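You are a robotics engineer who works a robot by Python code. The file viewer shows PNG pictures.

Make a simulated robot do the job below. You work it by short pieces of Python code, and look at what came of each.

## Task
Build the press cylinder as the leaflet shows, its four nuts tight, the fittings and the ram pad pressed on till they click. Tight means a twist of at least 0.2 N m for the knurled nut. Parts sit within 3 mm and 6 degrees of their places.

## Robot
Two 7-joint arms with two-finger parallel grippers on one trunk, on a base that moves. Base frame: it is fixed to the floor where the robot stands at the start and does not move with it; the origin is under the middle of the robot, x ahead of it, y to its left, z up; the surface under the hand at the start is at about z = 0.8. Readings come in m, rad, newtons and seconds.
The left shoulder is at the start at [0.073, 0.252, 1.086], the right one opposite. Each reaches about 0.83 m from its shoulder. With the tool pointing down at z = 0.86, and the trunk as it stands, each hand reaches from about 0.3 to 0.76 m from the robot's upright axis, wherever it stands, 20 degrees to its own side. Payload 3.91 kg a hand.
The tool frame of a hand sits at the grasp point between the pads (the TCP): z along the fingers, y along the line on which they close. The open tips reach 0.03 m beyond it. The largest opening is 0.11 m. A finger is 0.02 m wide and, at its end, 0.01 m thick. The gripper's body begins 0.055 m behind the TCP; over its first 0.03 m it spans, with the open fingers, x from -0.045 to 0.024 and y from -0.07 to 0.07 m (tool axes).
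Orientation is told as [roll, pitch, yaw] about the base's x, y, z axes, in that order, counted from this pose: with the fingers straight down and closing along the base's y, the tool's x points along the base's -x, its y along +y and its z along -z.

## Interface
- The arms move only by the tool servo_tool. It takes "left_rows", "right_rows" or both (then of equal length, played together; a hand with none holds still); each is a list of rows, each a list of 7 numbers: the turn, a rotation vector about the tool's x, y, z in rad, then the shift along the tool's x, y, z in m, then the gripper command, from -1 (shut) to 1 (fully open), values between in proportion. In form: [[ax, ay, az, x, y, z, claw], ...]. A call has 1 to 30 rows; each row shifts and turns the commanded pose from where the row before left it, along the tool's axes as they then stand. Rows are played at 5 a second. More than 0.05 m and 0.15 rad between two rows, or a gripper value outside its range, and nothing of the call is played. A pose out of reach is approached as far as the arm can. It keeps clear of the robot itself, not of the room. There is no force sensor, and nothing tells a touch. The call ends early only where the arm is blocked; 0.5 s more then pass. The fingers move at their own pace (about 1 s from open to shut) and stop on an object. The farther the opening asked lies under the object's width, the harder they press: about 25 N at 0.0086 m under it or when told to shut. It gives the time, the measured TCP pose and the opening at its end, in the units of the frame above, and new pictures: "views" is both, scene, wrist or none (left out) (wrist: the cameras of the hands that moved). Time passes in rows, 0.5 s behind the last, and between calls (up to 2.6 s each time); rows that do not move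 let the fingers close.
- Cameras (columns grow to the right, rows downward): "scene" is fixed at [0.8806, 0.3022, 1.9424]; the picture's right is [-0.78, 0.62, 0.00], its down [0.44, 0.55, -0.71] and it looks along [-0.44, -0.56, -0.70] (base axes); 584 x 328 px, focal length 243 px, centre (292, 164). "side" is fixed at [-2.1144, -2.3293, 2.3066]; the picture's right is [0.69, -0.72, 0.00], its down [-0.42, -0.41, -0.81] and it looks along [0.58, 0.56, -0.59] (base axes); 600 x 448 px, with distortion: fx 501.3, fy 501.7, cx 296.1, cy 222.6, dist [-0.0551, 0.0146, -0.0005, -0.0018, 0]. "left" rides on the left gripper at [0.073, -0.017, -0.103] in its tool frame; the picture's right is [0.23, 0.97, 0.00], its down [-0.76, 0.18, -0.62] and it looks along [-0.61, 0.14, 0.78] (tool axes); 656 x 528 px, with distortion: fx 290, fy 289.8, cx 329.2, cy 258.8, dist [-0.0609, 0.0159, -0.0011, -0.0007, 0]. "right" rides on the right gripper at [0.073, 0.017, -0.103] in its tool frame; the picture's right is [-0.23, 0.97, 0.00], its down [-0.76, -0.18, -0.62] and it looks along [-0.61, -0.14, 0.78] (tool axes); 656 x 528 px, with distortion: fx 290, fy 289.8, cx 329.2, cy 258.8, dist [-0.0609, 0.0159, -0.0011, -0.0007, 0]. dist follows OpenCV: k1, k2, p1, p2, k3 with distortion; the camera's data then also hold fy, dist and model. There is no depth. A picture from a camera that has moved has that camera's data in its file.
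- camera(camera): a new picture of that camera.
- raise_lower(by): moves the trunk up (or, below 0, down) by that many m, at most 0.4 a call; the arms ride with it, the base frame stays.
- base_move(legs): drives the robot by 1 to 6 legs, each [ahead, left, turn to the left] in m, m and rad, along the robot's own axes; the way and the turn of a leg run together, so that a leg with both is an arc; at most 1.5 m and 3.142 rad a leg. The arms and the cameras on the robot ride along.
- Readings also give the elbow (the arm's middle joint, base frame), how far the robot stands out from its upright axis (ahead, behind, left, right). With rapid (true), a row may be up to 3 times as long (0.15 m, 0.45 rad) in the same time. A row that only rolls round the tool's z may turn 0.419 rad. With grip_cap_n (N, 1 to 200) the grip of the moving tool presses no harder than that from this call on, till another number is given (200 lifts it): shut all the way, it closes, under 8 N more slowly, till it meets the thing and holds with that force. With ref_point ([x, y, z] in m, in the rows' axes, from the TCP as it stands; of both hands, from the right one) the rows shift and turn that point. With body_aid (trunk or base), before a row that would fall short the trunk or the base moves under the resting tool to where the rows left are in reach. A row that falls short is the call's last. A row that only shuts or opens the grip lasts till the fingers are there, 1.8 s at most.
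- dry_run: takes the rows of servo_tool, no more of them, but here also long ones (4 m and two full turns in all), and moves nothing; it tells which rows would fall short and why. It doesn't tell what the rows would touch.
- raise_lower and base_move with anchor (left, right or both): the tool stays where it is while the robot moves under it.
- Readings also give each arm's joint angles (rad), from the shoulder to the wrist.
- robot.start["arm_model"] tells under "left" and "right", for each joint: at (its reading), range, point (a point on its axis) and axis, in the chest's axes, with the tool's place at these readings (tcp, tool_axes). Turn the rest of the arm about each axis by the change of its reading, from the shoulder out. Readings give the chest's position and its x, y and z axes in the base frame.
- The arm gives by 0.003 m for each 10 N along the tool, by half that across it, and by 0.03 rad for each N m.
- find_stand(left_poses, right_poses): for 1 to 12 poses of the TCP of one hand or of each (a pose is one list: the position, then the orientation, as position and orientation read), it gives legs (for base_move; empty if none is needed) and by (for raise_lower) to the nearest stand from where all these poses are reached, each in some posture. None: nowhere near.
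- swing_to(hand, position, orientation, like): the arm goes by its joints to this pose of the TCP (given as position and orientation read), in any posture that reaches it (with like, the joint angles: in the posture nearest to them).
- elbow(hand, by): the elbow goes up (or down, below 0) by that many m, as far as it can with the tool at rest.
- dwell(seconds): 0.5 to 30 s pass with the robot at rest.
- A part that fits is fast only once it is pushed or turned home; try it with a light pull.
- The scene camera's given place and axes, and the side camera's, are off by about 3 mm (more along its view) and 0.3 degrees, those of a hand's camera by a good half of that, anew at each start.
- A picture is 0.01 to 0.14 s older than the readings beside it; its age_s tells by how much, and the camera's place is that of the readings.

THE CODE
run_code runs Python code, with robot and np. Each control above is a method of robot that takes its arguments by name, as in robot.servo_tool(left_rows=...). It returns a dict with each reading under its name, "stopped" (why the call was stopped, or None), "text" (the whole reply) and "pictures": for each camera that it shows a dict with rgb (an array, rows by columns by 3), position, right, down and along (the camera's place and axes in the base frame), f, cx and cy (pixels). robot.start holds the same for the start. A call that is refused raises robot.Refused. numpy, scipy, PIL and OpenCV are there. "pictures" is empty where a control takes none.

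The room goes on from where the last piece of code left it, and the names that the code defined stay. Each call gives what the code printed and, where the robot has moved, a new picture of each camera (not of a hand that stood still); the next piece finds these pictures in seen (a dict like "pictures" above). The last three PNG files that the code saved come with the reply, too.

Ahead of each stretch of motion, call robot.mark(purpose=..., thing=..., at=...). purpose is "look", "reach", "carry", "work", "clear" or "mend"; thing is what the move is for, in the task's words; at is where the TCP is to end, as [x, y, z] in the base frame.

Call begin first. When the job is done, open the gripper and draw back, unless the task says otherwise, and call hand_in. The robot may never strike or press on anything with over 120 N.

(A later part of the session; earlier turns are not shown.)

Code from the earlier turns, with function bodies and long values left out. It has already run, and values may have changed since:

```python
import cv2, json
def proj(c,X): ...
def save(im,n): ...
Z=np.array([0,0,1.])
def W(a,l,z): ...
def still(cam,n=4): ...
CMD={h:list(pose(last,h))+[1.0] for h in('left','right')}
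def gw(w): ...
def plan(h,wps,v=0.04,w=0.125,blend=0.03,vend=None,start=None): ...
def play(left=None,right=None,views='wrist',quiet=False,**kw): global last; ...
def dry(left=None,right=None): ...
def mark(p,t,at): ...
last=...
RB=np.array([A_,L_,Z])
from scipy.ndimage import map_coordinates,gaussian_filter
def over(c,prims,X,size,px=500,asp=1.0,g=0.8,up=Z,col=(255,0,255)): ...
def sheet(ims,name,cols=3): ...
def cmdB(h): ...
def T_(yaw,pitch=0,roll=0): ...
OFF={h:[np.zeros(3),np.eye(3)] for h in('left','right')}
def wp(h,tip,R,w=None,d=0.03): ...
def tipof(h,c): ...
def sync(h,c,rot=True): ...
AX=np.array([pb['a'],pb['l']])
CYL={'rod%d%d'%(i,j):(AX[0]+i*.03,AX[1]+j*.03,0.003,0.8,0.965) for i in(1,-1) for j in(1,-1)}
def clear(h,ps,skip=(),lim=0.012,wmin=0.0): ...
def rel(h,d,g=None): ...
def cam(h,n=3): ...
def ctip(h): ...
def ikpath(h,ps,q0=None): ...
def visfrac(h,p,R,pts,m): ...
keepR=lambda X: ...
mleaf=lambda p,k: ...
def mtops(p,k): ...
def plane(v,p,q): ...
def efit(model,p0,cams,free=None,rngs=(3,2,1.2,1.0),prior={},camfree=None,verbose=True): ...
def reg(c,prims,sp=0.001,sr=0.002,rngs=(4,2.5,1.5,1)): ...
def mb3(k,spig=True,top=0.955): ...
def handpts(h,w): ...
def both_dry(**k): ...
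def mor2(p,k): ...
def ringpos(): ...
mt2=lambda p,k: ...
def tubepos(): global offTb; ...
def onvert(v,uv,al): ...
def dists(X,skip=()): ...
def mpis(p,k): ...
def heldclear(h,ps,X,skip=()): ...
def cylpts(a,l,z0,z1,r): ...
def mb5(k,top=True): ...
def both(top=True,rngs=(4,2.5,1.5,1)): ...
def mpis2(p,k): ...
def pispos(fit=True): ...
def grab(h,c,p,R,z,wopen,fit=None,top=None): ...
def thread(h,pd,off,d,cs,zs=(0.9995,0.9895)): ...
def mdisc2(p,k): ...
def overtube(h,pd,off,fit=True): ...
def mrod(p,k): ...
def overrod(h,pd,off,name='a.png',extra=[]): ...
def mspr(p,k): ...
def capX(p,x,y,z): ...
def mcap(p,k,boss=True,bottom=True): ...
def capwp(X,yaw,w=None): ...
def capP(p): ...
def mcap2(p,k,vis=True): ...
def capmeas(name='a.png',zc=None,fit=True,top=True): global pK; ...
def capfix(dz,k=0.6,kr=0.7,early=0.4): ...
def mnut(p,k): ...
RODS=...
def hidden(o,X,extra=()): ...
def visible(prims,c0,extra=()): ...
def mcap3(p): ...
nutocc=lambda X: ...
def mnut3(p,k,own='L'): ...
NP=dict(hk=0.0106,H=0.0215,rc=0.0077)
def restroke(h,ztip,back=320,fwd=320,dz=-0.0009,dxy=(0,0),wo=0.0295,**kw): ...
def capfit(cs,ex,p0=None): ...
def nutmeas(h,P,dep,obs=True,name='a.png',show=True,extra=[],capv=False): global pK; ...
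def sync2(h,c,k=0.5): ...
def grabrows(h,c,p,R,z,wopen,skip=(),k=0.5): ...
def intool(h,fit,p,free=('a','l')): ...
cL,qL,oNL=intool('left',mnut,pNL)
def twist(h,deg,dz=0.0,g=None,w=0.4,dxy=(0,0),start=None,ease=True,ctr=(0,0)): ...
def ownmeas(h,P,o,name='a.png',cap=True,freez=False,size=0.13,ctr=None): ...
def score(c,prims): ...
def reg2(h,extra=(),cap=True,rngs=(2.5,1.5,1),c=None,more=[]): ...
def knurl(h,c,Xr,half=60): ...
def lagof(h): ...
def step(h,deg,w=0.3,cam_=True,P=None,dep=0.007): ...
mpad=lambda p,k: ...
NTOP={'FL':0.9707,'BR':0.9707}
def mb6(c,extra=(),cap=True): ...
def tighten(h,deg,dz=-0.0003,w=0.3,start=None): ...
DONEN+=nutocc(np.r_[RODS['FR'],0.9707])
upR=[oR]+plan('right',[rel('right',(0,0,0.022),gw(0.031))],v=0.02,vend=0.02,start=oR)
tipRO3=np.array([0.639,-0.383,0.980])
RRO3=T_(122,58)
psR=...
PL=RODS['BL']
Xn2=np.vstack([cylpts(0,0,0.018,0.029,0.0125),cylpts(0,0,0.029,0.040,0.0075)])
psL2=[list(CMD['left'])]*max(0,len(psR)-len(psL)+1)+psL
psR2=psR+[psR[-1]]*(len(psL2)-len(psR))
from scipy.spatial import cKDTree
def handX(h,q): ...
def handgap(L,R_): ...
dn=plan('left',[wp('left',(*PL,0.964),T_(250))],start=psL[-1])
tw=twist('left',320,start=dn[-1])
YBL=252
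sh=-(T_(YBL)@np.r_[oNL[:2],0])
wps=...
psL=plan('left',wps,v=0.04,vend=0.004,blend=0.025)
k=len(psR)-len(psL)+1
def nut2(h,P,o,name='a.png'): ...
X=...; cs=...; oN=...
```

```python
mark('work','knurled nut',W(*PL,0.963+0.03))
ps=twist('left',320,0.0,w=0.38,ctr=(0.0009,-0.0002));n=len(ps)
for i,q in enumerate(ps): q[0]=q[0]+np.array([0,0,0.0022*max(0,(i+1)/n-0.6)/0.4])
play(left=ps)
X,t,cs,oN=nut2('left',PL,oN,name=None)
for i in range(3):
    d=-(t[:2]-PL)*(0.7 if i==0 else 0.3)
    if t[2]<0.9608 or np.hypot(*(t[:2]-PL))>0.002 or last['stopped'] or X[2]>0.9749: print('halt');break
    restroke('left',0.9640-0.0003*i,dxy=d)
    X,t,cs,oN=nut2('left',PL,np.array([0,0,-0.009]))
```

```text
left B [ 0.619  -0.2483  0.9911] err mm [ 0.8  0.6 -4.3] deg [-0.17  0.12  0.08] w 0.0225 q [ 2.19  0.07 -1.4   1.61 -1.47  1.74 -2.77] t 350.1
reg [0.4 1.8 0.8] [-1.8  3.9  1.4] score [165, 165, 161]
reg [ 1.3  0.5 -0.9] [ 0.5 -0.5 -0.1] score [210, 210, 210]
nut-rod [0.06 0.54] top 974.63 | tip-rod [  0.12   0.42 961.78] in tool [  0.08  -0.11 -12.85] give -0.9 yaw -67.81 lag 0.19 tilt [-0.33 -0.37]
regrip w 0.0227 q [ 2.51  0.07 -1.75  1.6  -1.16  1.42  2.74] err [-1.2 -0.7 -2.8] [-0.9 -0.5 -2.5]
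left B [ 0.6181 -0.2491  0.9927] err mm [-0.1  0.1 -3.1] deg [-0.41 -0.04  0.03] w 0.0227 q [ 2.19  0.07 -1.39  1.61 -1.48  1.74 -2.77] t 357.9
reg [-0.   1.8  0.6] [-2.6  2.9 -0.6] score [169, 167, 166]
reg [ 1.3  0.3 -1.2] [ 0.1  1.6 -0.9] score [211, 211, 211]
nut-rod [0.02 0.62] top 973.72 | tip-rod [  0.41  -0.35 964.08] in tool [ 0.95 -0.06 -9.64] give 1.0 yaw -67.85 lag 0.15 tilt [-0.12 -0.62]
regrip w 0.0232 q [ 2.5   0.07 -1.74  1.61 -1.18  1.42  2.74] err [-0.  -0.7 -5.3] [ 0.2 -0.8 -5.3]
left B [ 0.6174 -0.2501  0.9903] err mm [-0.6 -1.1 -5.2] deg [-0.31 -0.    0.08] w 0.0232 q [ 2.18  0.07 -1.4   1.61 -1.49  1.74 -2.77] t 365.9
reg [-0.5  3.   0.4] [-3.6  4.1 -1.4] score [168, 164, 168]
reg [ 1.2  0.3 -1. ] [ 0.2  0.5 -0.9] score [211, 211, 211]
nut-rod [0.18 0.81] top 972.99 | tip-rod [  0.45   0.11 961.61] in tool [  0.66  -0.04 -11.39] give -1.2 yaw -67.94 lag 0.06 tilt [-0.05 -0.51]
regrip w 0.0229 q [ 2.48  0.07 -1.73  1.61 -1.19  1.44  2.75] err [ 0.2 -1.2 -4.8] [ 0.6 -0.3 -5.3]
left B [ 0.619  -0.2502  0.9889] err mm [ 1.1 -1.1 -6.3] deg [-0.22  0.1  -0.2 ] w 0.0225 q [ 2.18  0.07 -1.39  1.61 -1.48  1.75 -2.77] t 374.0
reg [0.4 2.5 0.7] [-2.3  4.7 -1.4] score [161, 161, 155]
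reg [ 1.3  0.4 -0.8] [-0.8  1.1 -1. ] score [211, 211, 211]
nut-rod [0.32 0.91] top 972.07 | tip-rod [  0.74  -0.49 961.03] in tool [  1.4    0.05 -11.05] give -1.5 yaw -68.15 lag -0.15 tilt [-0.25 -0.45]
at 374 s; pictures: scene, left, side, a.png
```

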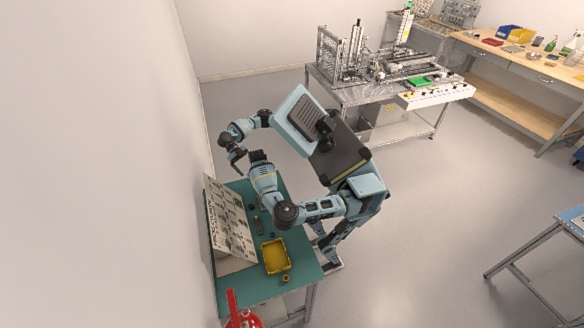

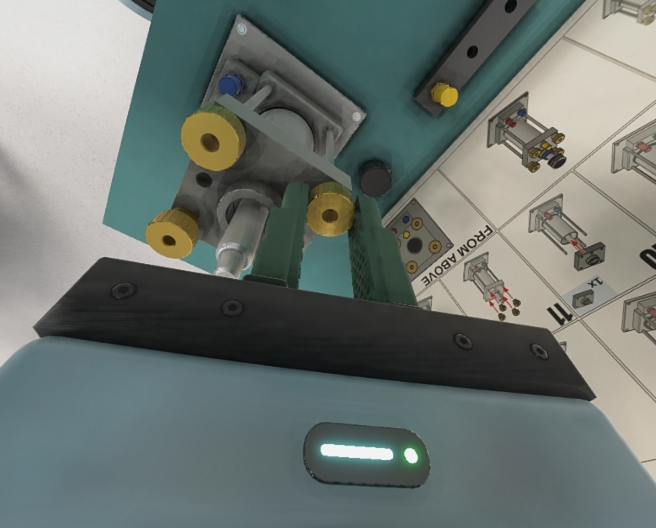

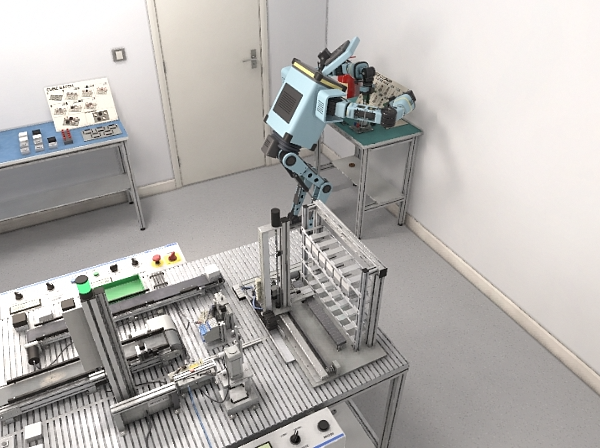

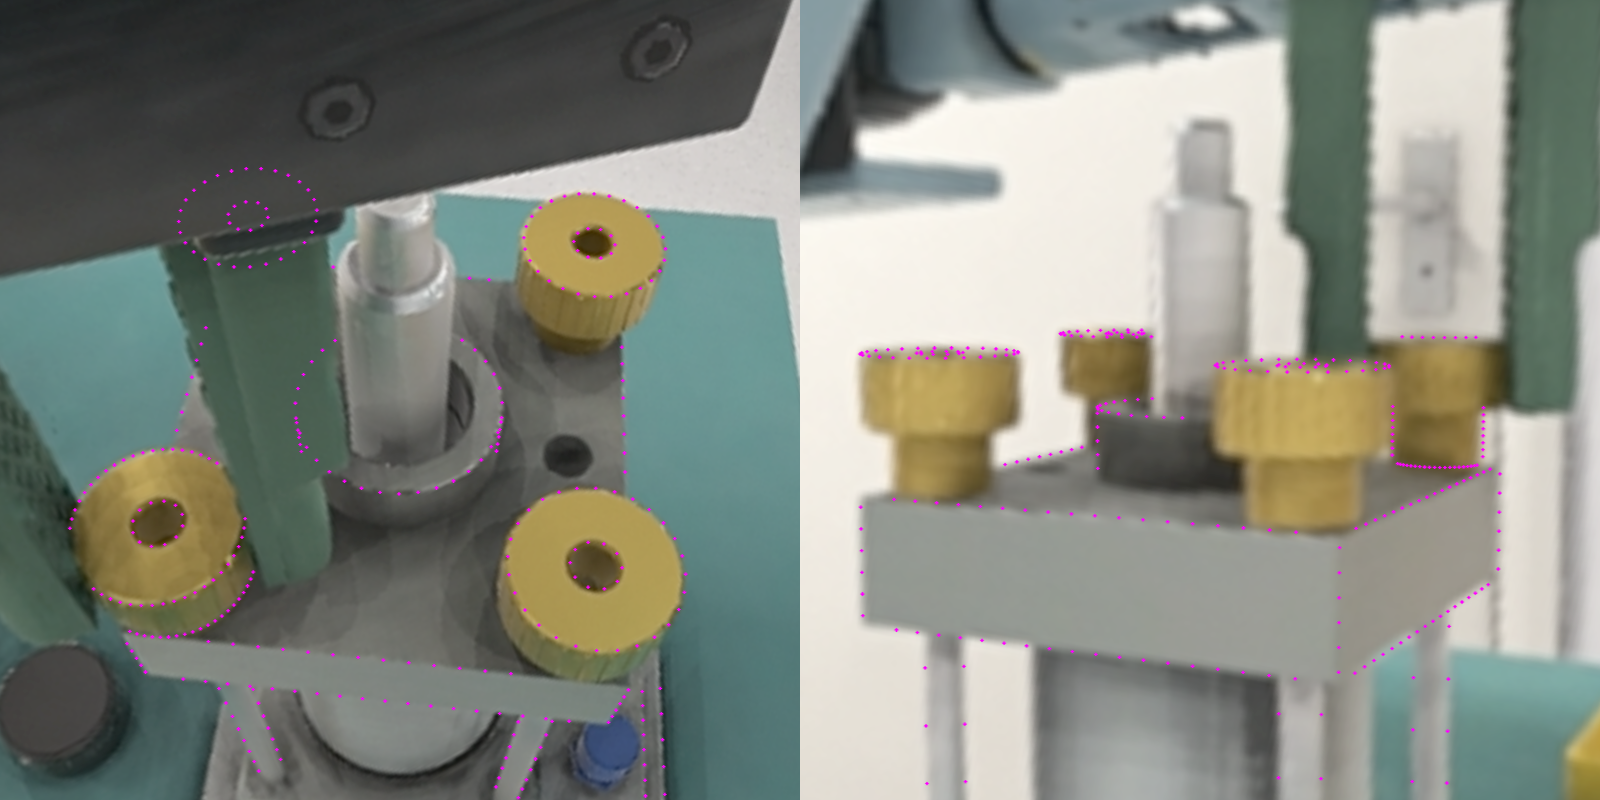

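```python
restroke('left',0.9650,fwd=0,dxy=(-0.0003,0.0004))
print('lag at grip %.2f'%lagof('left'))
play(left=tighten('left',320,dz=-0.0015,w=0.33))
X,t,cs,oN=nut2('left',PL,np.array([0,0,-0.008]))
```

```text
regrip w 0.0228 q [ 2.48  0.07 -1.72  1.61 -1.2   1.45  2.75] err [ 0.3 -0.1 -6.4] [-0.1  0.1 -6.4]
lag at grip 0.15
left B [ 0.6181 -0.2498  0.9903] err mm [ 0.4 -1.1 -5.9] deg [-0.33 -0.26  0.37] w 0.0226 q [ 2.18  0.07 -1.4   1.61 -1.48  1.74 -2.76] t 382.7
reg [1.2 2.2 1.9] [-1.   3.5 -1.4] score [158, 156, 158]
reg [ 1.2  0.4 -1.3] [ 0.8  0.7 -0.7] score [212, 211, 212]
nut-rod [0.14 0.34] top 970.94 | tip-rod [  0.31  -0.48 961.17] in tool [ 0.75  0.15 -9.78] give -2.3 yaw -67.51 lag 0.49 tilt [ 0.12 -0.35]
at 383 s; pictures: scene, side, a.png
```

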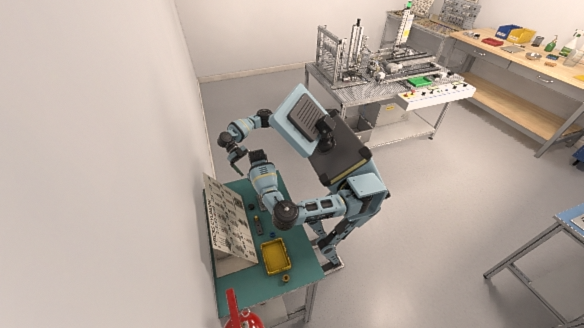

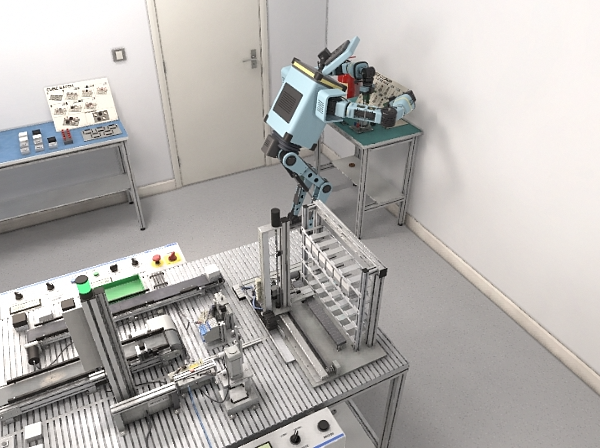

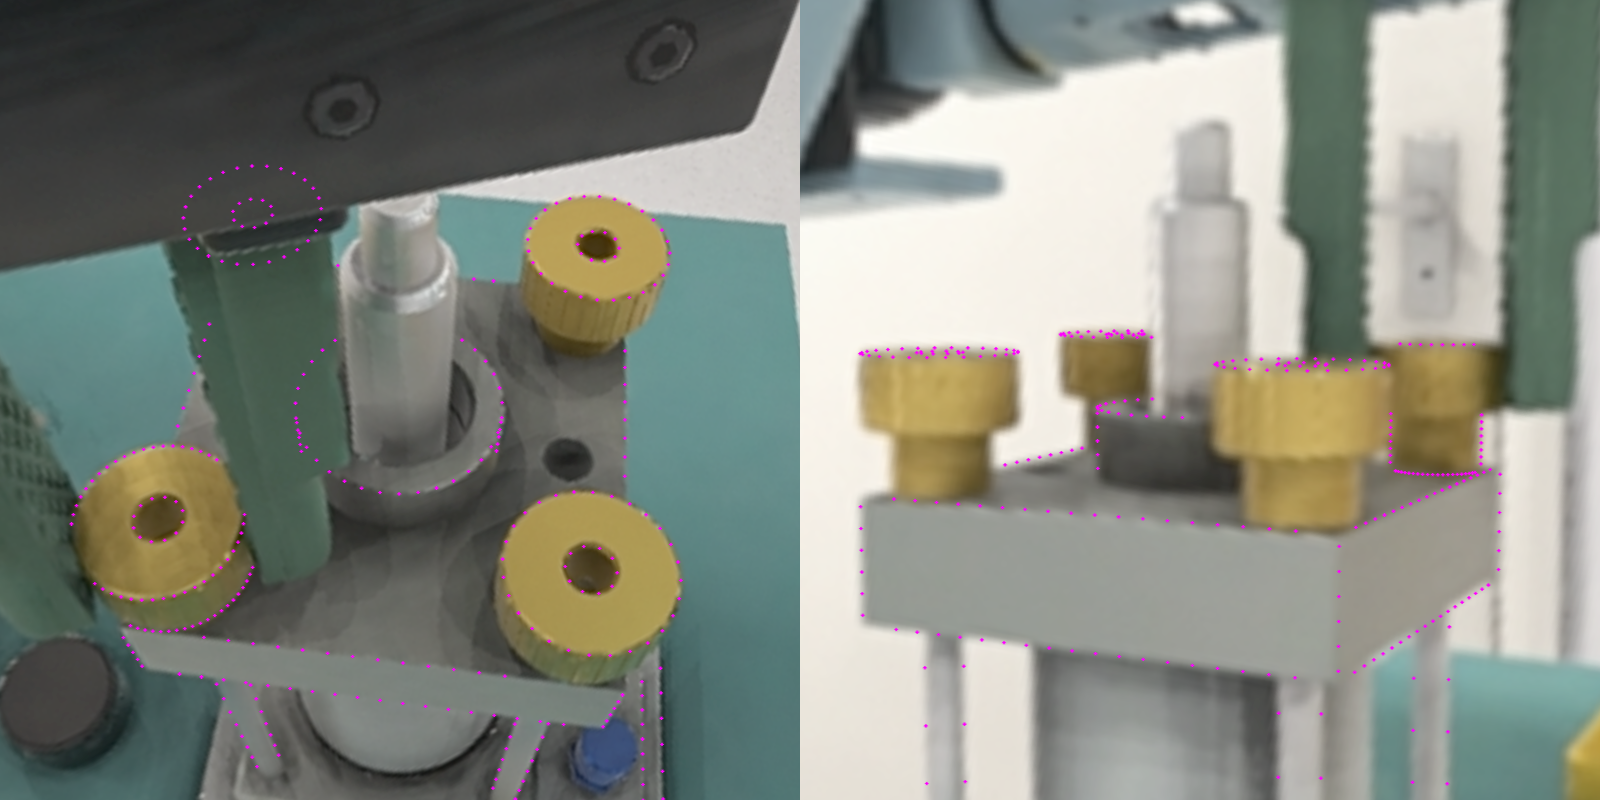

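```python
DONEN+=nutocc(np.r_[RODS['BL'],0.9708]);CYL['nBL']=(*RODS['BL'],0.0125,0.949,0.9715);NTOP['BL']=0.9708
sync('left',cs['L'],rot=False);OFF['left'][1]=np.eye(3)
def yawof(h):
    Rc=cmdB(h)[1];return np.degrees(np.arctan2(-Rc[1,0],-Rc[0,0]))
def hop(h,A,Bn,yaw,z=0.980):
    o=[CMD[h][0],CMD[h][1],gw(0.0305)];y0=yawof(h);PA,PB_=RODS[A],RODS[Bn];mid=(PA+PB_)/2;u=(mid-AX)/np.linalg.norm(mid-AX)
    up=[o]+plan(h,[wp(h,(*PA,z),T_(y0))],v=0.02,vend=0.02,start=o)
    ps=plan(h,[wp(h,(*(PA*0.75+PB_*0.25+u*0.012),z+0.003),T_(y0+(yaw-y0)*0.3)),wp(h,(*(PA*0.25+PB_*0.75+u*0.012),z+0.003),T_(y0+(yaw-y0)*0.7)),wp(h,(*PB_,z),T_(yaw),0.032)],v=0.02,w=0.145,blend=0.01,start=up[-1])
    sv=list(CMD[h]);CMD[h]=list(up[-1]);d=clear(h,ps,wmin=0.03,lim=0.006);CMD[h]=sv
    g=handgap(ps+twist(h,yaw+55,start=ps[-1]),[CMD['right']]);rr=dry(**{h:up+ps})
    if d>0.002 and g>0.02 and 'every row is in reach' in rr:
        mark('clear','knurled nut',W(*PA,z+0.03));play(**{h:up},views='none',quiet=True)
        mark('reach','knurled nut',W(*PB_,0.9935));play(**{h:ps})
        c=reg2(h,DONEN);t,Rt=tipof(h,c);print('tip-rod',np.round((t-np.r_[PB_,0])*1e3,2));sync(h,c,rot=False);return c
    print('not played')
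cR0=still('right',10)
c=hop('left','BL','FL',85)
sheet([over(c,mb6(c,DONEN),(AX[0],AX[1],0.962),0.13,800)],'a.png',1)
```

```text
left tip [ 618.38 -247.96  961.17] off mm [-0.75 -0.75  5.07] rot deg [ 0.35  0.11 -0.49]
near: {'fing-pisTop': 5.3}
hands apart min 108 mm at row 0
dry 24 every row is in reach
left B [ 0.5582 -0.2494  1.0086] err mm [ 0.9 -1.2 -6.5] deg [-0.39  0.15 -0.05] w 0.0315 q [ 2.37  0.09 -1.5   1.79 -1.29  1.59  0.06] t 388.6
reg [-0.1  1.3  1.7] [-1.7 -0.5 -2.4] score [221, 221, 221]
tip-rod [ -0.31  -1.36 980.57]
left tip [ 557.76 -248.85  980.57] off mm [-0.44  0.62  4.5 ] rot deg [ 0.31 -0.02 -0.11]
at 389 s; pictures: scene, left, side, a.png
```

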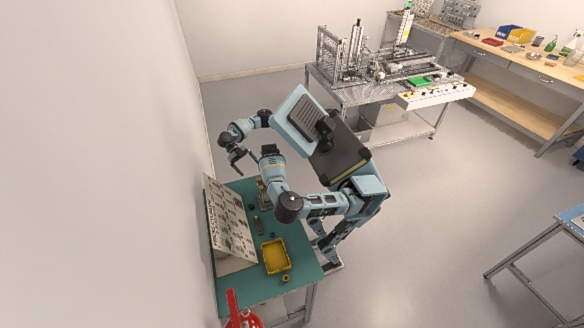

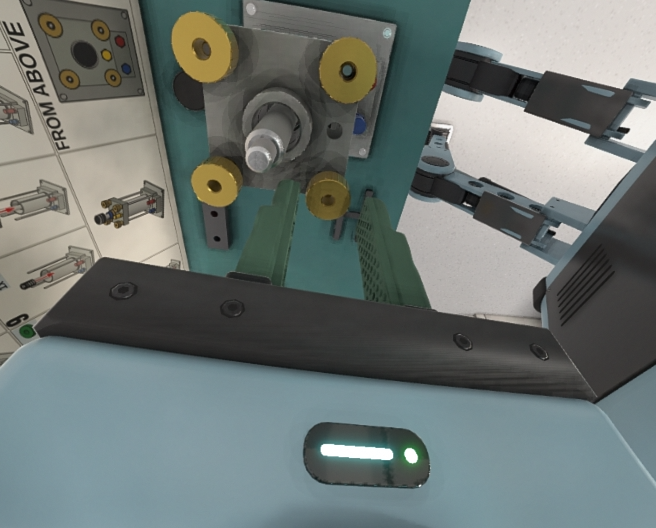

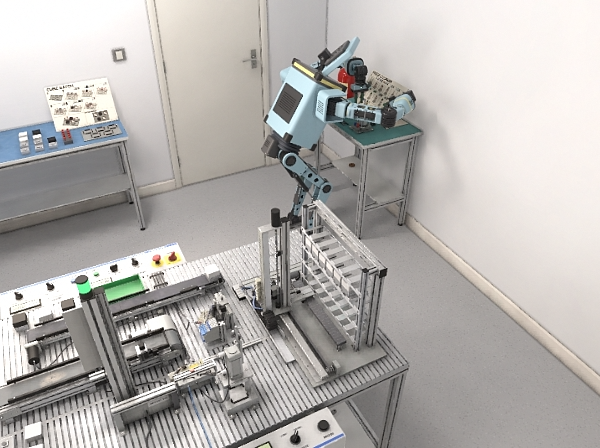

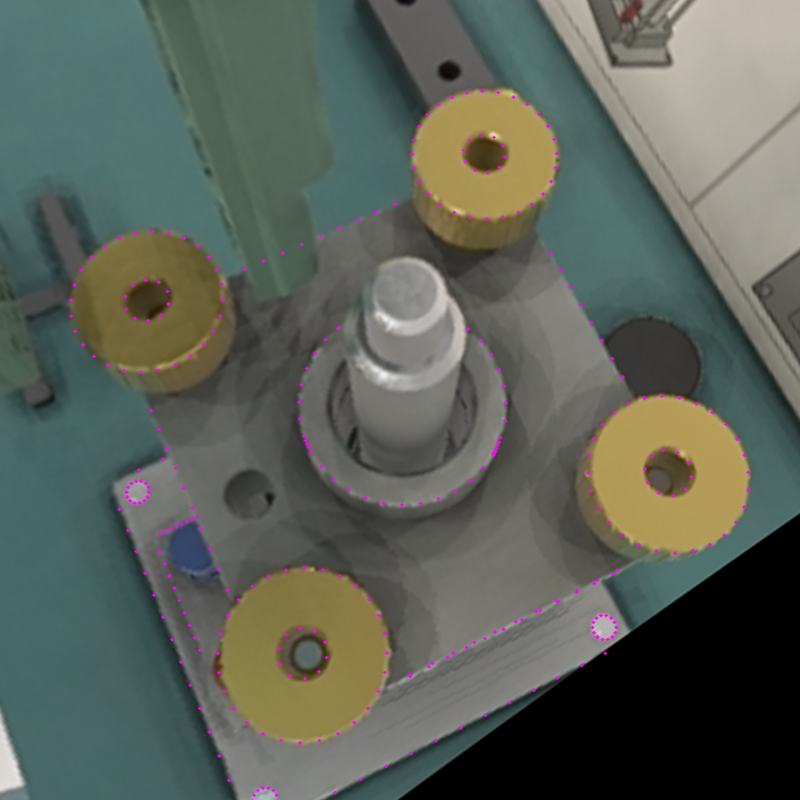

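```python
def kn(h,Xr,n=10):
    c=cam(h,n);c=reg2(h,DONEN,c=c);t,Rt=tipof(h,c);F=c['rgb'].astype(float).mean(2)
    ex_=Rt[:,0]*[1,1,0];a0=np.degrees(np.arctan2(ex_[1],ex_[0]))
    return dict(c=c,F=F,a0=a0,t=t,X=Xr)
def strip(k,ang,zz=np.linspace(-0.0125,0.002,59)):
    an=np.radians(ang);Pn=k['X']+0.0122*(np.cos(an)[None,:,None]*np.array([1,0,0])+np.sin(an)[None,:,None]*np.array([0,1,0]))+zz[:,None,None]*Z
    u=proj(k['c'],Pn);im=map_coordinates(k['F'],[u[...,1],u[...,0]],order=3);return (im-gaussian_filter(im,(0,12)))[::-1]
def slipcheck(k1,k2,name='b.png'):
    a0=k1['a0']+((k2['a0']-k1['a0']+180)%360-180)/2;ang=a0+np.arange(-45,45.1,0.5)
    s1,s2=strip(k1,ang),strip(k2,ang);p1,p2=s1[16:44].mean(0),s2[16:44].mean(0);w=np.hanning(len(p1))
    cc={d:float((p1*np.roll(p2,int(2*d))*w).sum()/np.sqrt((p1*p1*w).sum()*(p2*p2*w).sum())) for d in np.arange(-3,11,1.0)}
    print('hand turned %.1f; match of the knurl by nut turn (deg):'%((k1['a0']-k2['a0']+180)%360-180),{int(k):round(v,2) for k,v in cc.items()})
    save(cv2.resize(np.clip(128+np.vstack([s1,s2])*12,0,255).astype(np.uint8),None,fx=5,fy=4),name)
def retight(h,A,deg):
    P=RODS[A];y=yawof(h)
    ps=plan(h,[wp(h,(*P,0.972),T_(y)),wp(h,(*P,0.9632),T_(y),0.030)],v=0.008,vend=0.003,blend=0.003)
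    play(**{h:ps+[[ps[-1][0],ps[-1][1],-1.0]]},views='none');l0=lagof(h)
    mark('work','knurled nut',W(*P,0.9932))
    play(**{h:tighten(h,deg-7,dz=0.0)},views='none');l1=lagof(h)
    Xr=np.r_[P,0.9707];k1=kn(h,Xr)
    play(**{h:twist(h,7,w=0.07)});l2=lagof(h);k2=kn(h,Xr)
    for k,y_ in((k1,y-deg+7),(k2,y-deg)): print('lag by camera %.2f'%((k['a0']-180-y_+180)%360-180),'tip',np.round((k['t']-np.r_[P,0])*1e3,2))
    print('lags by reading %.2f %.2f %.2f'%(l0,l1,l2));slipcheck(k1,k2);sync(h,k2['c'],rot=False)
    sheet([over(k['c'],[],Xr-[0,0,0.004],0.04,600) for k in(k1,k2)],'a.png',2);return k1,k2
k1,k2=retight('left','FL',140)
```

```text
left B [ 0.5571 -0.2481  0.9919] err mm [-0.5 -1.2 -5.8] deg [-0.4   0.03  0.01] w 0.0227 q [ 2.35  0.1  -1.53  1.81 -1.32  1.57  0.07] t 390.1
left B [ 0.5579 -0.2486  0.9915] err mm [ 0.3 -1.8 -6.2] deg [-0.32  0.1   0.14] w 0.0229 q [ 2.22  0.08 -1.4   1.81 -1.42  1.71 -2.22] t 392.5
reg [0.5 1.9 0.4] [-1.8  2.7 -0.4] score [155, 155, 155]
left B [ 0.5579 -0.2486  0.9916] err mm [ 0.3 -1.8 -6.1] deg [-0.19  0.07  0.32] w 0.0228 q [ 2.21  0.08 -1.39  1.81 -1.42  1.72 -2.34] t 393.2
reg [-0.4  1.3  1.5] [-0.5  1.5  1.5] score [136, 136, 136]
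lag by camera 0.26 tip [ -0.38   0.56 962.29]
lag by camera 0.51 tip [ -0.37   0.62 962.31]
lags by reading 0.01 0.14 0.32
hand turned 6.8; match of the knurl by nut turn (deg): {-3: 0.19, -2: 0.24, -1: 0.32, 0: 0.33, 1: 0.24, 2: 0.12, 3: 0.05, 4: 0.03, 5: 0.01, 6: -0.05, 7: -0.13, 8: -0.17, 9: -0.13, 10: -0.01}
left tip [ 557.7  -246.86  962.31] off mm [-0.07 -0.    5.39] rot deg [ 0.27 -0.21 -0.51]
at 393 s; pictures: scene, left, side, b.png, a.png
```

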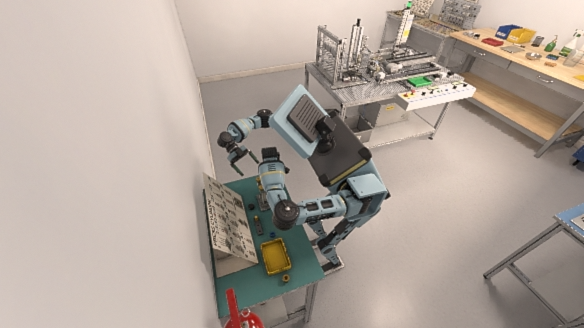

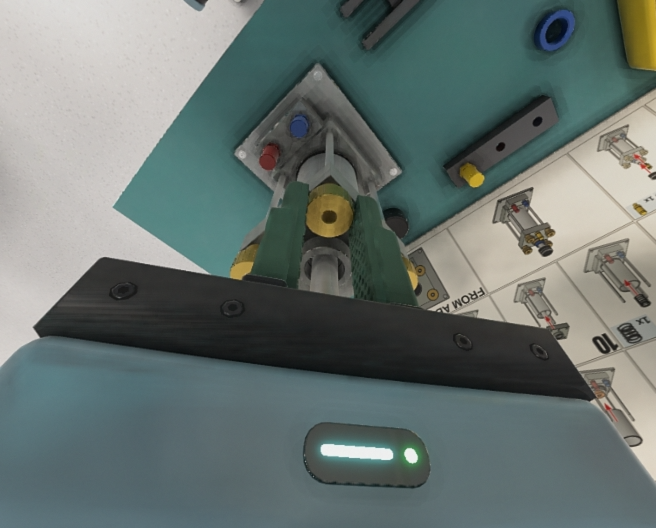

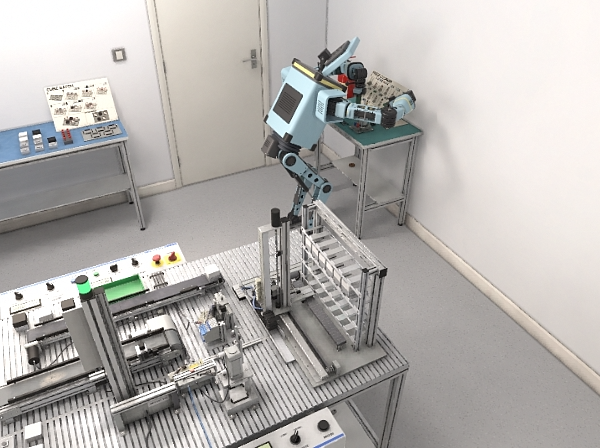

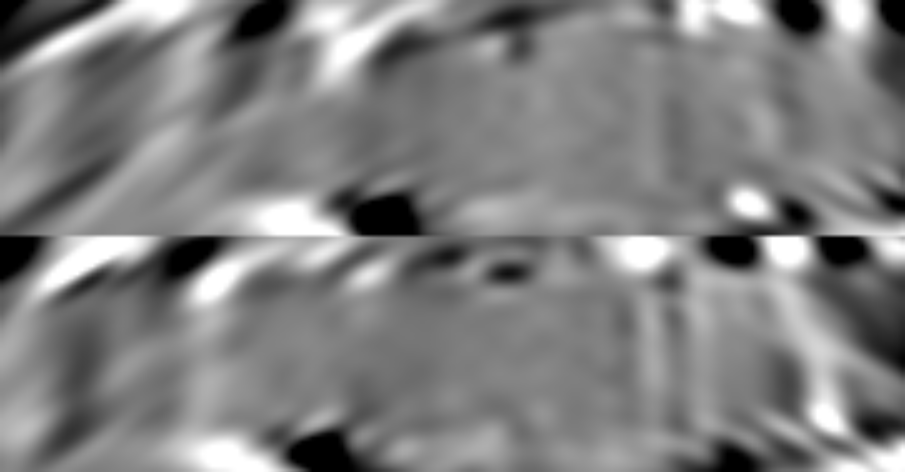

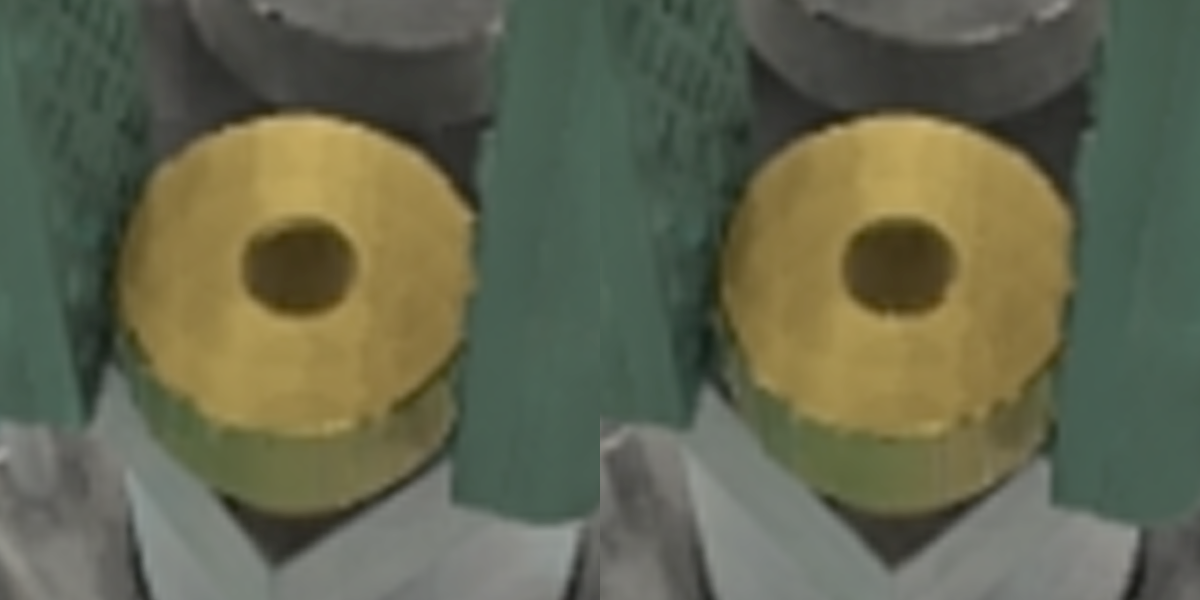

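```python
def obsk():
    c=reg2('right',DONEN,c=cam('right',12));return dict(c=c,F=c['rgb'].astype(float).mean(2))
def obscmp(k1,k2,names,name='c.png'):
    rows=[]
    for A in names:
        Xr=np.r_[RODS[A],0.9707];d=k1['c']['position'][:2]-RODS[A];a0=np.degrees(np.arctan2(d[1],d[0]));ang=a0+np.arange(-50,50.1,0.5)
        s1,s2=strip(dict(k1,X=Xr),ang),strip(dict(k2,X=Xr),ang);p1,p2=s1[16:44].mean(0),s2[16:44].mean(0);w=np.hanning(len(p1))
        cc={int(d):round(float((p1*np.roll(p2,int(2*d))*w).sum()/np.sqrt((p1*p1*w).sum()*(p2*p2*w).sum())),2) for d in np.arange(-2,15,1.0)}
        print(A,cc);rows+=[s1,s2]
    save(cv2.resize(np.clip(128+np.vstack(rows)*12,0,255).astype(np.uint8),None,fx=5,fy=3),name)
ob0=obsk()
c=hop('left','FL','FR',-5)
if c is not None: k1,k2=retight('left','FR',50)
```

```text
reg [ 1.1  0.4 -1. ] [ 0.3 -0.4 -0.7] score [228, 228, 228]
near: {}
hands apart min 77 mm at row 7
dry 11 every row is in reach
left B [ 0.5584 -0.3081  1.0091] err mm [ 0.4 -0.6 -6.3] deg [-0.19 -0.21  0.17] w 0.0321 q [ 2.31 -0.09 -1.44  1.6  -1.36  1.68 -1.5 ] t 396.6
reg [-1.1  1.4  0.9] [ 0.4 -0.4 -2.6] score [203, 205, 204]
tip-rod [ -1.06  -0.28 979.78]
left tip [ 557.01 -307.77  979.78] off mm [0.99 0.28 5.61] rot deg [ 0.19  0.17 -0.22]
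left B [ 0.558  -0.3086  0.9923] err mm [-1.1 -1.4 -6.5] deg [-0.25 -0.21  0.17] w 0.0226 q [ 2.28 -0.09 -1.46  1.61 -1.39  1.65 -1.5 ] t 398.2
left B [ 0.5579 -0.3091  0.9924] err mm [-1.1 -1.9 -6.4] deg [-0.35  0.22  0.08] w 0.0226 q [ 2.24 -0.1  -1.42  1.6  -1.42  1.7  -2.25] t 399.4
reg [0.  1.1 0.7] [0.7 1.7 1. ] score [206, 206, 206]
left B [ 0.5587 -0.3091  0.9928] err mm [-0.4 -1.9 -6. ] deg [-0.36 -0.18  0.32] w 0.023 q [ 2.24 -0.1  -1.42  1.61 -1.44  1.7  -2.37] t 400.1
reg [0.1 2.  1.2] [ 2.   2.7 -0.2] score [206, 206, 206]
lag by camera 0.33 tip [  0.4   -0.41 963.73]
lag by camera 0.40 tip [  0.55  -0.57 963.51]
lags by reading 0.17 0.08 0.32
hand turned 6.9; match of the knurl by nut turn (deg): {-3: -0.61, -2: -0.42, -1: -0.03, 0: 0.41, 1: 0.65, 2: 0.62, 3: 0.42, 4: 0.22, 5: 0.1, 6: 0.07, 7: 0.07, 8: 0.06, 9: 0.06, 10: 0.08}
left tip [ 558.62 -308.06  963.51] off mm [0.44 0.86 5.3 ] rot deg [ 0.37  0.11 -0.4 ]
at 400 s; pictures: scene, left, side, b.png, a.png
```

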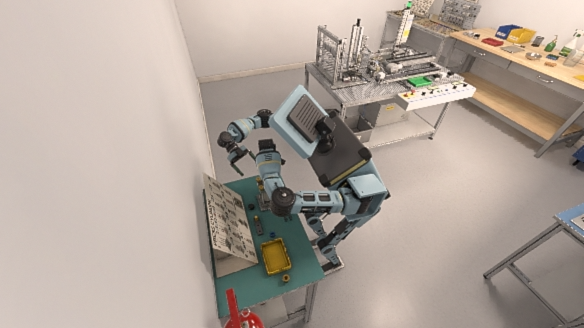

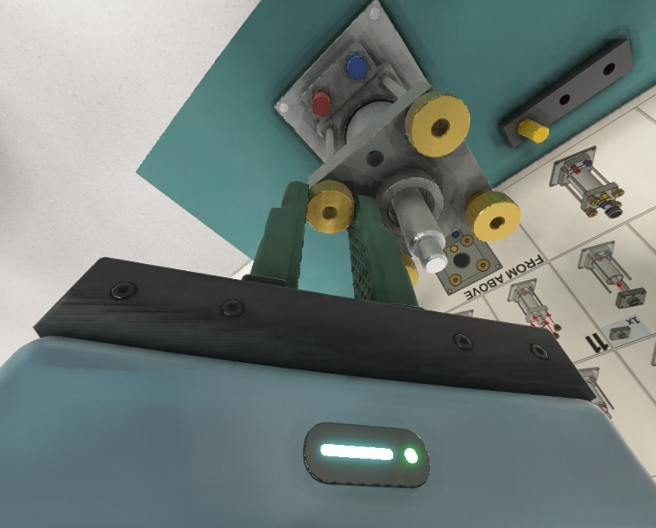

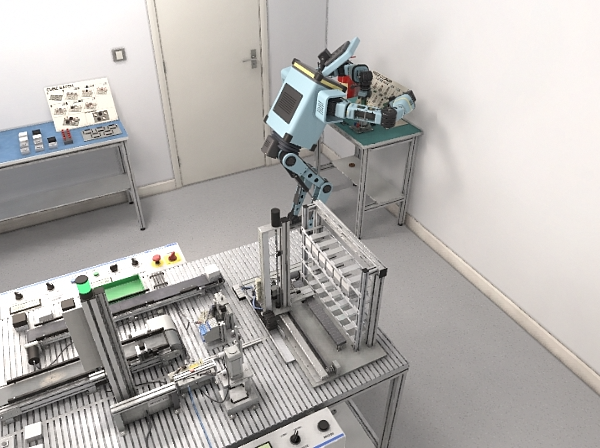

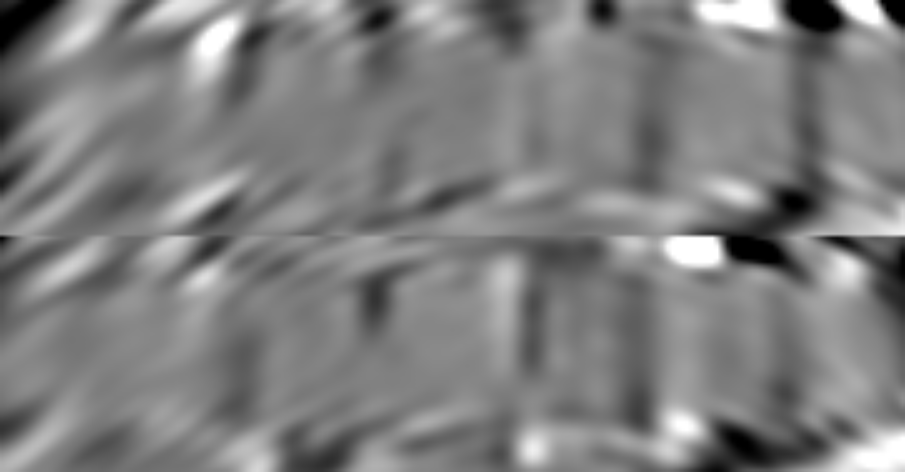

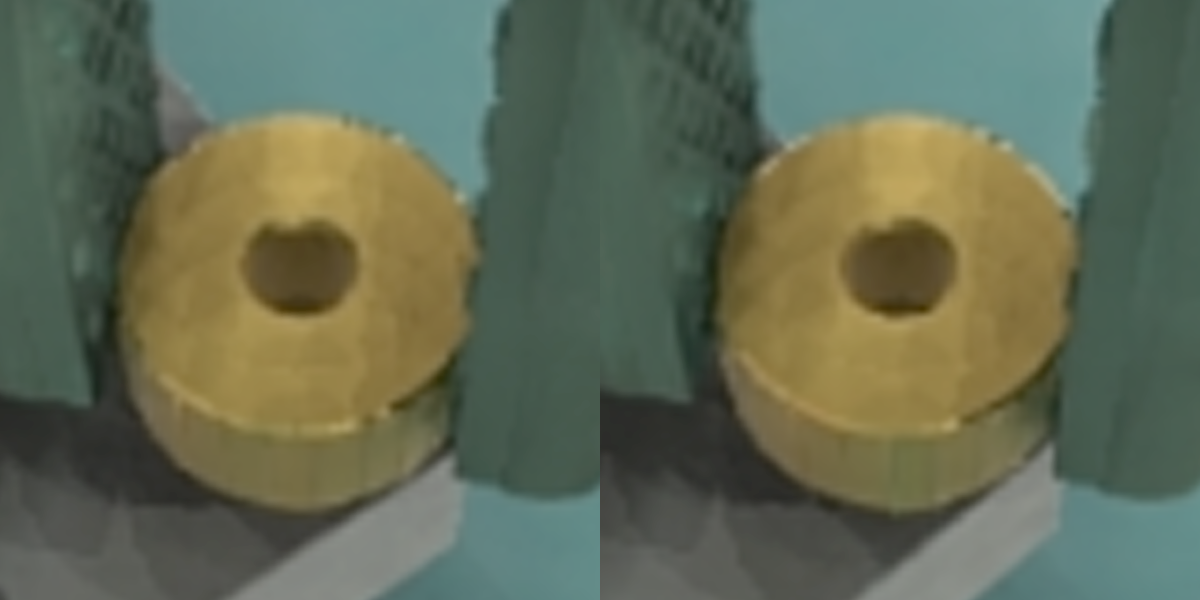

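```python
c=hop('left','FR','BR',-5)
ob1=obsk();obscmp(ob0,ob1,['FR'])
if c is not None: k1,k2=retight('left','BR',50)
```

```text
near: {'fing-pisTop': 5.7}
hands apart min 61 mm at row 7
dry 11 every row is in reach
left B [ 0.621  -0.3086  1.0109] err mm [ 2.4 -1.9 -4.4] deg [-0.1   0.12  0.22] w 0.0323 q [ 2.29 -0.1  -1.45  1.38 -1.4   1.7  -1.71] t 403.9
reg [-0.3  0.7  1. ] [-0.   1.1 -1.3] score [209, 210, 211]
tip-rod [  2.     0.94 981.64]
left tip [ 620.07 -306.54  981.64] off mm [-1.56 -0.08  3.66] rot deg [ 0.15 -0.13 -0.19]
reg [ 2.  -1.2 -0.6] [-0.1  1.   0.1] score [230, 230, 230]
FR {-2: -0.7, -1: -0.56, 0: -0.3, 1: 0.03, 2: 0.39, 3: 0.71, 4: 0.94, 5: 1.02, 6: 0.95, 7: 0.73, 8: 0.4, 9: 0.01, 10: -0.35, 11: -0.64, 12: -0.79, 13: -0.8, 14: -0.67}
left B [ 0.6178 -0.3083  0.9921] err mm [ 1.3 -0.7 -4.8] deg [0.12 0.1  0.11] w 0.0228 q [ 2.26 -0.1  -1.48  1.4  -1.43  1.68 -1.7 ] t 405.4
left B [ 0.6175 -0.3097  0.9928] err mm [ 1.  -2.1 -4.1] deg [-0.09 -0.16  0.54] w 0.0228 q [ 2.23 -0.1  -1.44  1.41 -1.46  1.7  -2.44] t 406.6
reg [0.1 1.8 0.6] [ 1.3  3.8 -1. ] score [129, 125, 128]
left B [ 0.6173 -0.3095  0.9926] err mm [ 0.8 -1.9 -4.3] deg [-0.17 -0.26  0.38] w 0.0232 q [ 2.23 -0.1  -1.44  1.42 -1.46  1.7  -2.56] t 407.2
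reg [-0.2  3.9  0.9] [-4.  -3.   0.8] score [119, 131, 132]
lag by camera 0.52 tip [ -0.15   0.61 962.8 ]
lag by camera 0.43 tip [ -0.32   0.95 962.65]
lags by reading 0.11 0.54 0.38
hand turned 7.1; match of the knurl by nut turn (deg): {-3: -0.08, -2: 0.03, -1: 0.22, 0: 0.39, 1: 0.46, 2: 0.37, 3: 0.16, 4: -0.07, 5: -0.22, 6: -0.24, 7: -0.16, 8: -0.08, 9: -0.09, 10: -0.17}
left tip [ 617.75 -306.53  962.65] off mm [-1.25 -1.03  4.21] rot deg [ 0.49  0.52 -0.43]
at 407 s; pictures: scene, left, side, c.png, b.png, a.png
```

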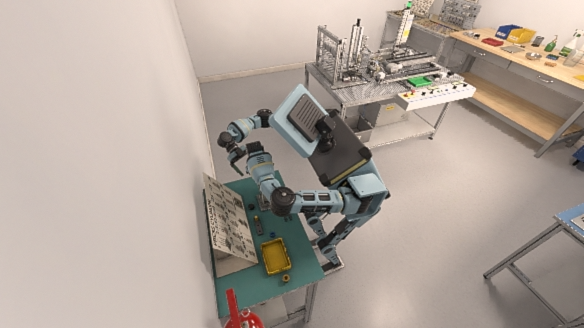

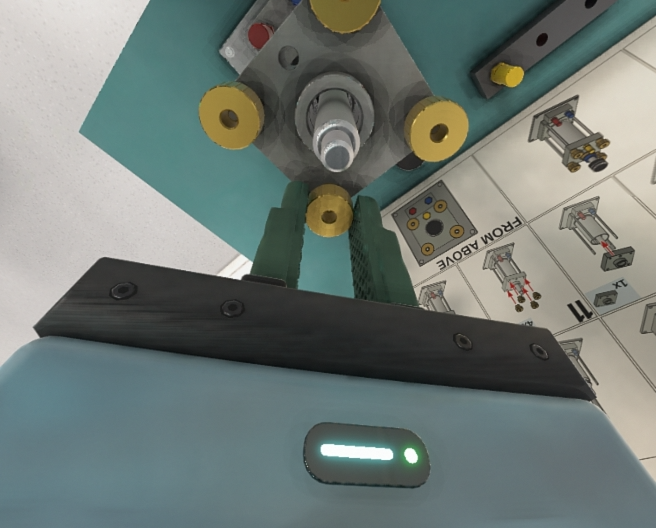

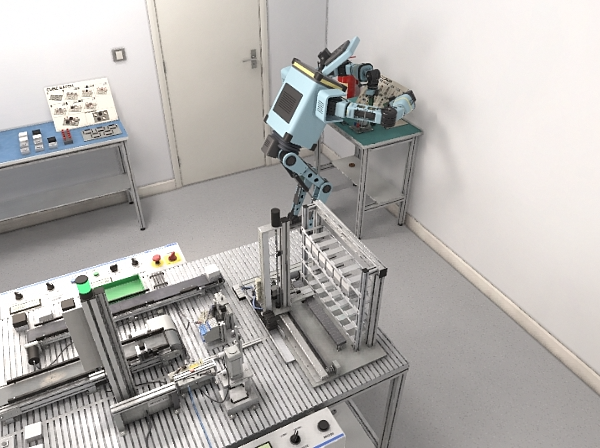

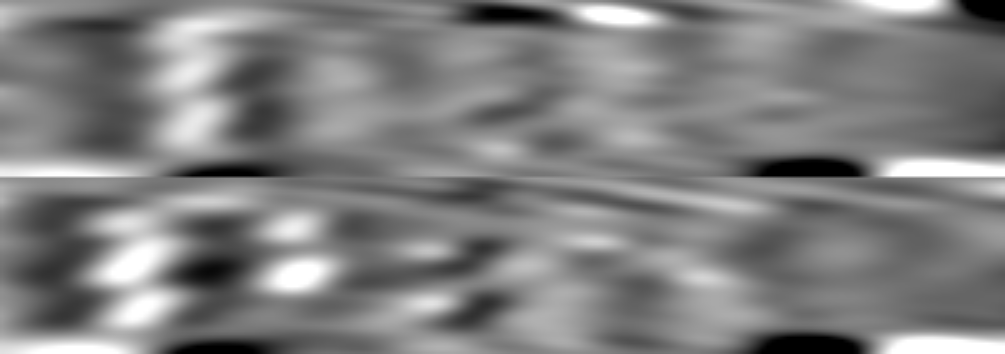

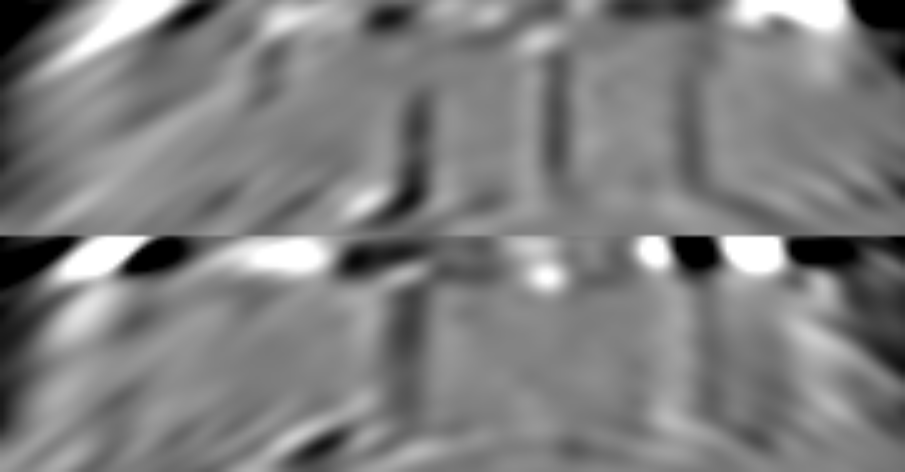

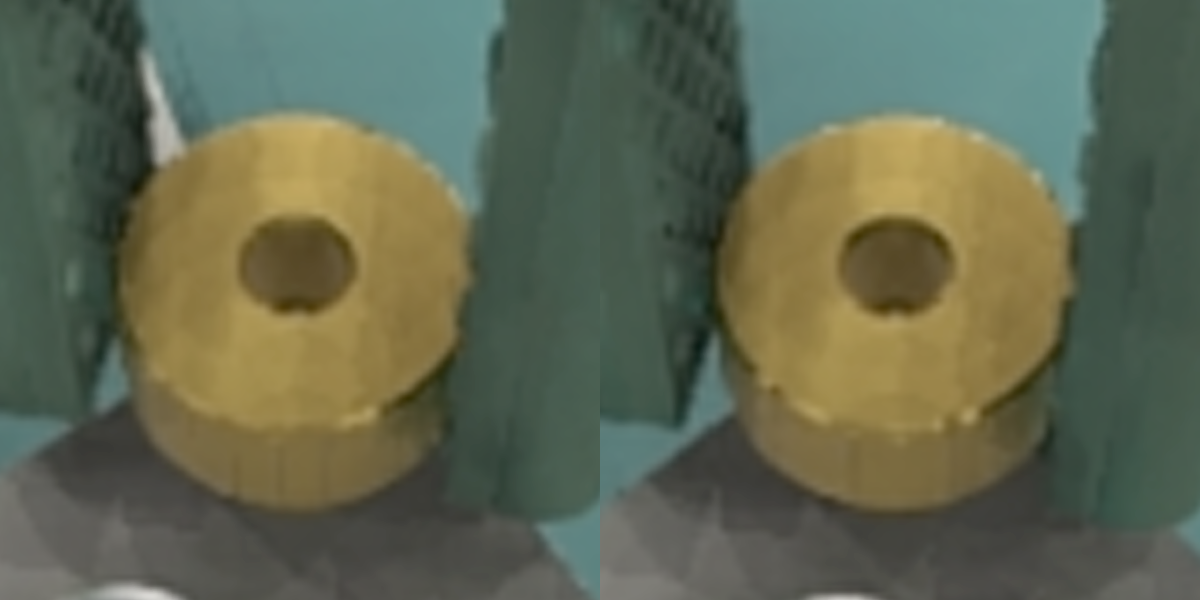

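```python
c=hop('left','BR','BL',-5)
ob2=obsk();obscmp(ob0,ob2,['BR','FR'])
if c is not None: k1,k2=retight('left','BL',55)
```

```text
near: {}
hands apart min 65 mm at row 0
dry 11 every row is in reach
left B [ 0.6174 -0.2499  1.0073] err mm [ 0.5 -1.4 -6.9] deg [-0.26 -0.32  0.11] w 0.0321 q [ 2.29  0.08 -1.46  1.6  -1.39  1.69 -1.68] t 410.9
reg [0.3 1.4 1.4] [-1.3  1.6 -2. ] score [166, 168, 167]
tip-rod [ -0.69  -1.15 978.88]
left tip [ 617.38 -248.64  978.88] off mm [-0.56  0.12  5.34] rot deg [ 0.32  0.23 -0.06]
reg [ 2.  -1.3 -0.6] [-0.5  1.1  0. ] score [231, 231, 231]
BR {-2: 0.74, -1: 0.93, 0: 0.98, 1: 0.87, 2: 0.61, 3: 0.26, 4: -0.12, 5: -0.47, 6: -0.73, 7: -0.86, 8: -0.85, 9: -0.72, 10: -0.48, 11: -0.19, 12: 0.11, 13: 0.37, 14: 0.54}
FR {-2: -0.72, -1: -0.58, 0: -0.32, 1: 0.0, 2: 0.35, 3: 0.66, 4: 0.88, 5: 0.97, 6: 0.92, 7: 0.72, 8: 0.43, 9: 0.08, 10: -0.25, 11: -0.51, 12: -0.65, 13: -0.66, 14: -0.56}
left B [ 0.617  -0.248   0.9936] err mm [-0.5 -0.7 -4.9] deg [-0.37 -0.31  0.11] w 0.0227 q [ 2.26  0.09 -1.47  1.62 -1.41  1.67 -1.67] t 412.3
left B [ 0.6176 -0.2482  0.9933] err mm [ 0.1 -0.8 -5.2] deg [-0.18 -0.14  0.21] w 0.0233 q [ 2.22  0.08 -1.43  1.61 -1.44  1.71 -2.51] t 413.7
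reg [0.2 3.2 1.4] [-0.5  1.8 -0.1] score [202, 201, 185]
left B [ 0.6182 -0.2483  0.9932] err mm [ 0.7 -0.9 -5.3] deg [-0.14 -0.21  0.51] w 0.0231 q [ 2.22  0.08 -1.43  1.61 -1.45  1.72 -2.62] t 414.3
reg [-0.6  1.   0. ] [-1.6  3.2 -0. ] score [186, 186, 186]
lag by camera 0.20 tip [ -0.15   0.38 963.94]
lag by camera 0.55 tip [ -0.02   0.15 963.82]
lags by reading 0.11 0.21 0.51
hand turned 6.6; match of the knurl by nut turn (deg): {-3: 0.04, -2: 0.35, -1: 0.6, 0: 0.65, 1: 0.51, 2: 0.27, 3: 0.03, 4: -0.19, 5: -0.37, 6: -0.49, 7: -0.54, 8: -0.55, 9: -0.52, 10: -0.43}
left tip [ 618.05 -247.34  963.82] off mm [-0.54 -0.03  4.72] rot deg [ 0.18  0.05 -0.55]
at 414 s; pictures: scene, left, side, c.png, b.png, a.png
```

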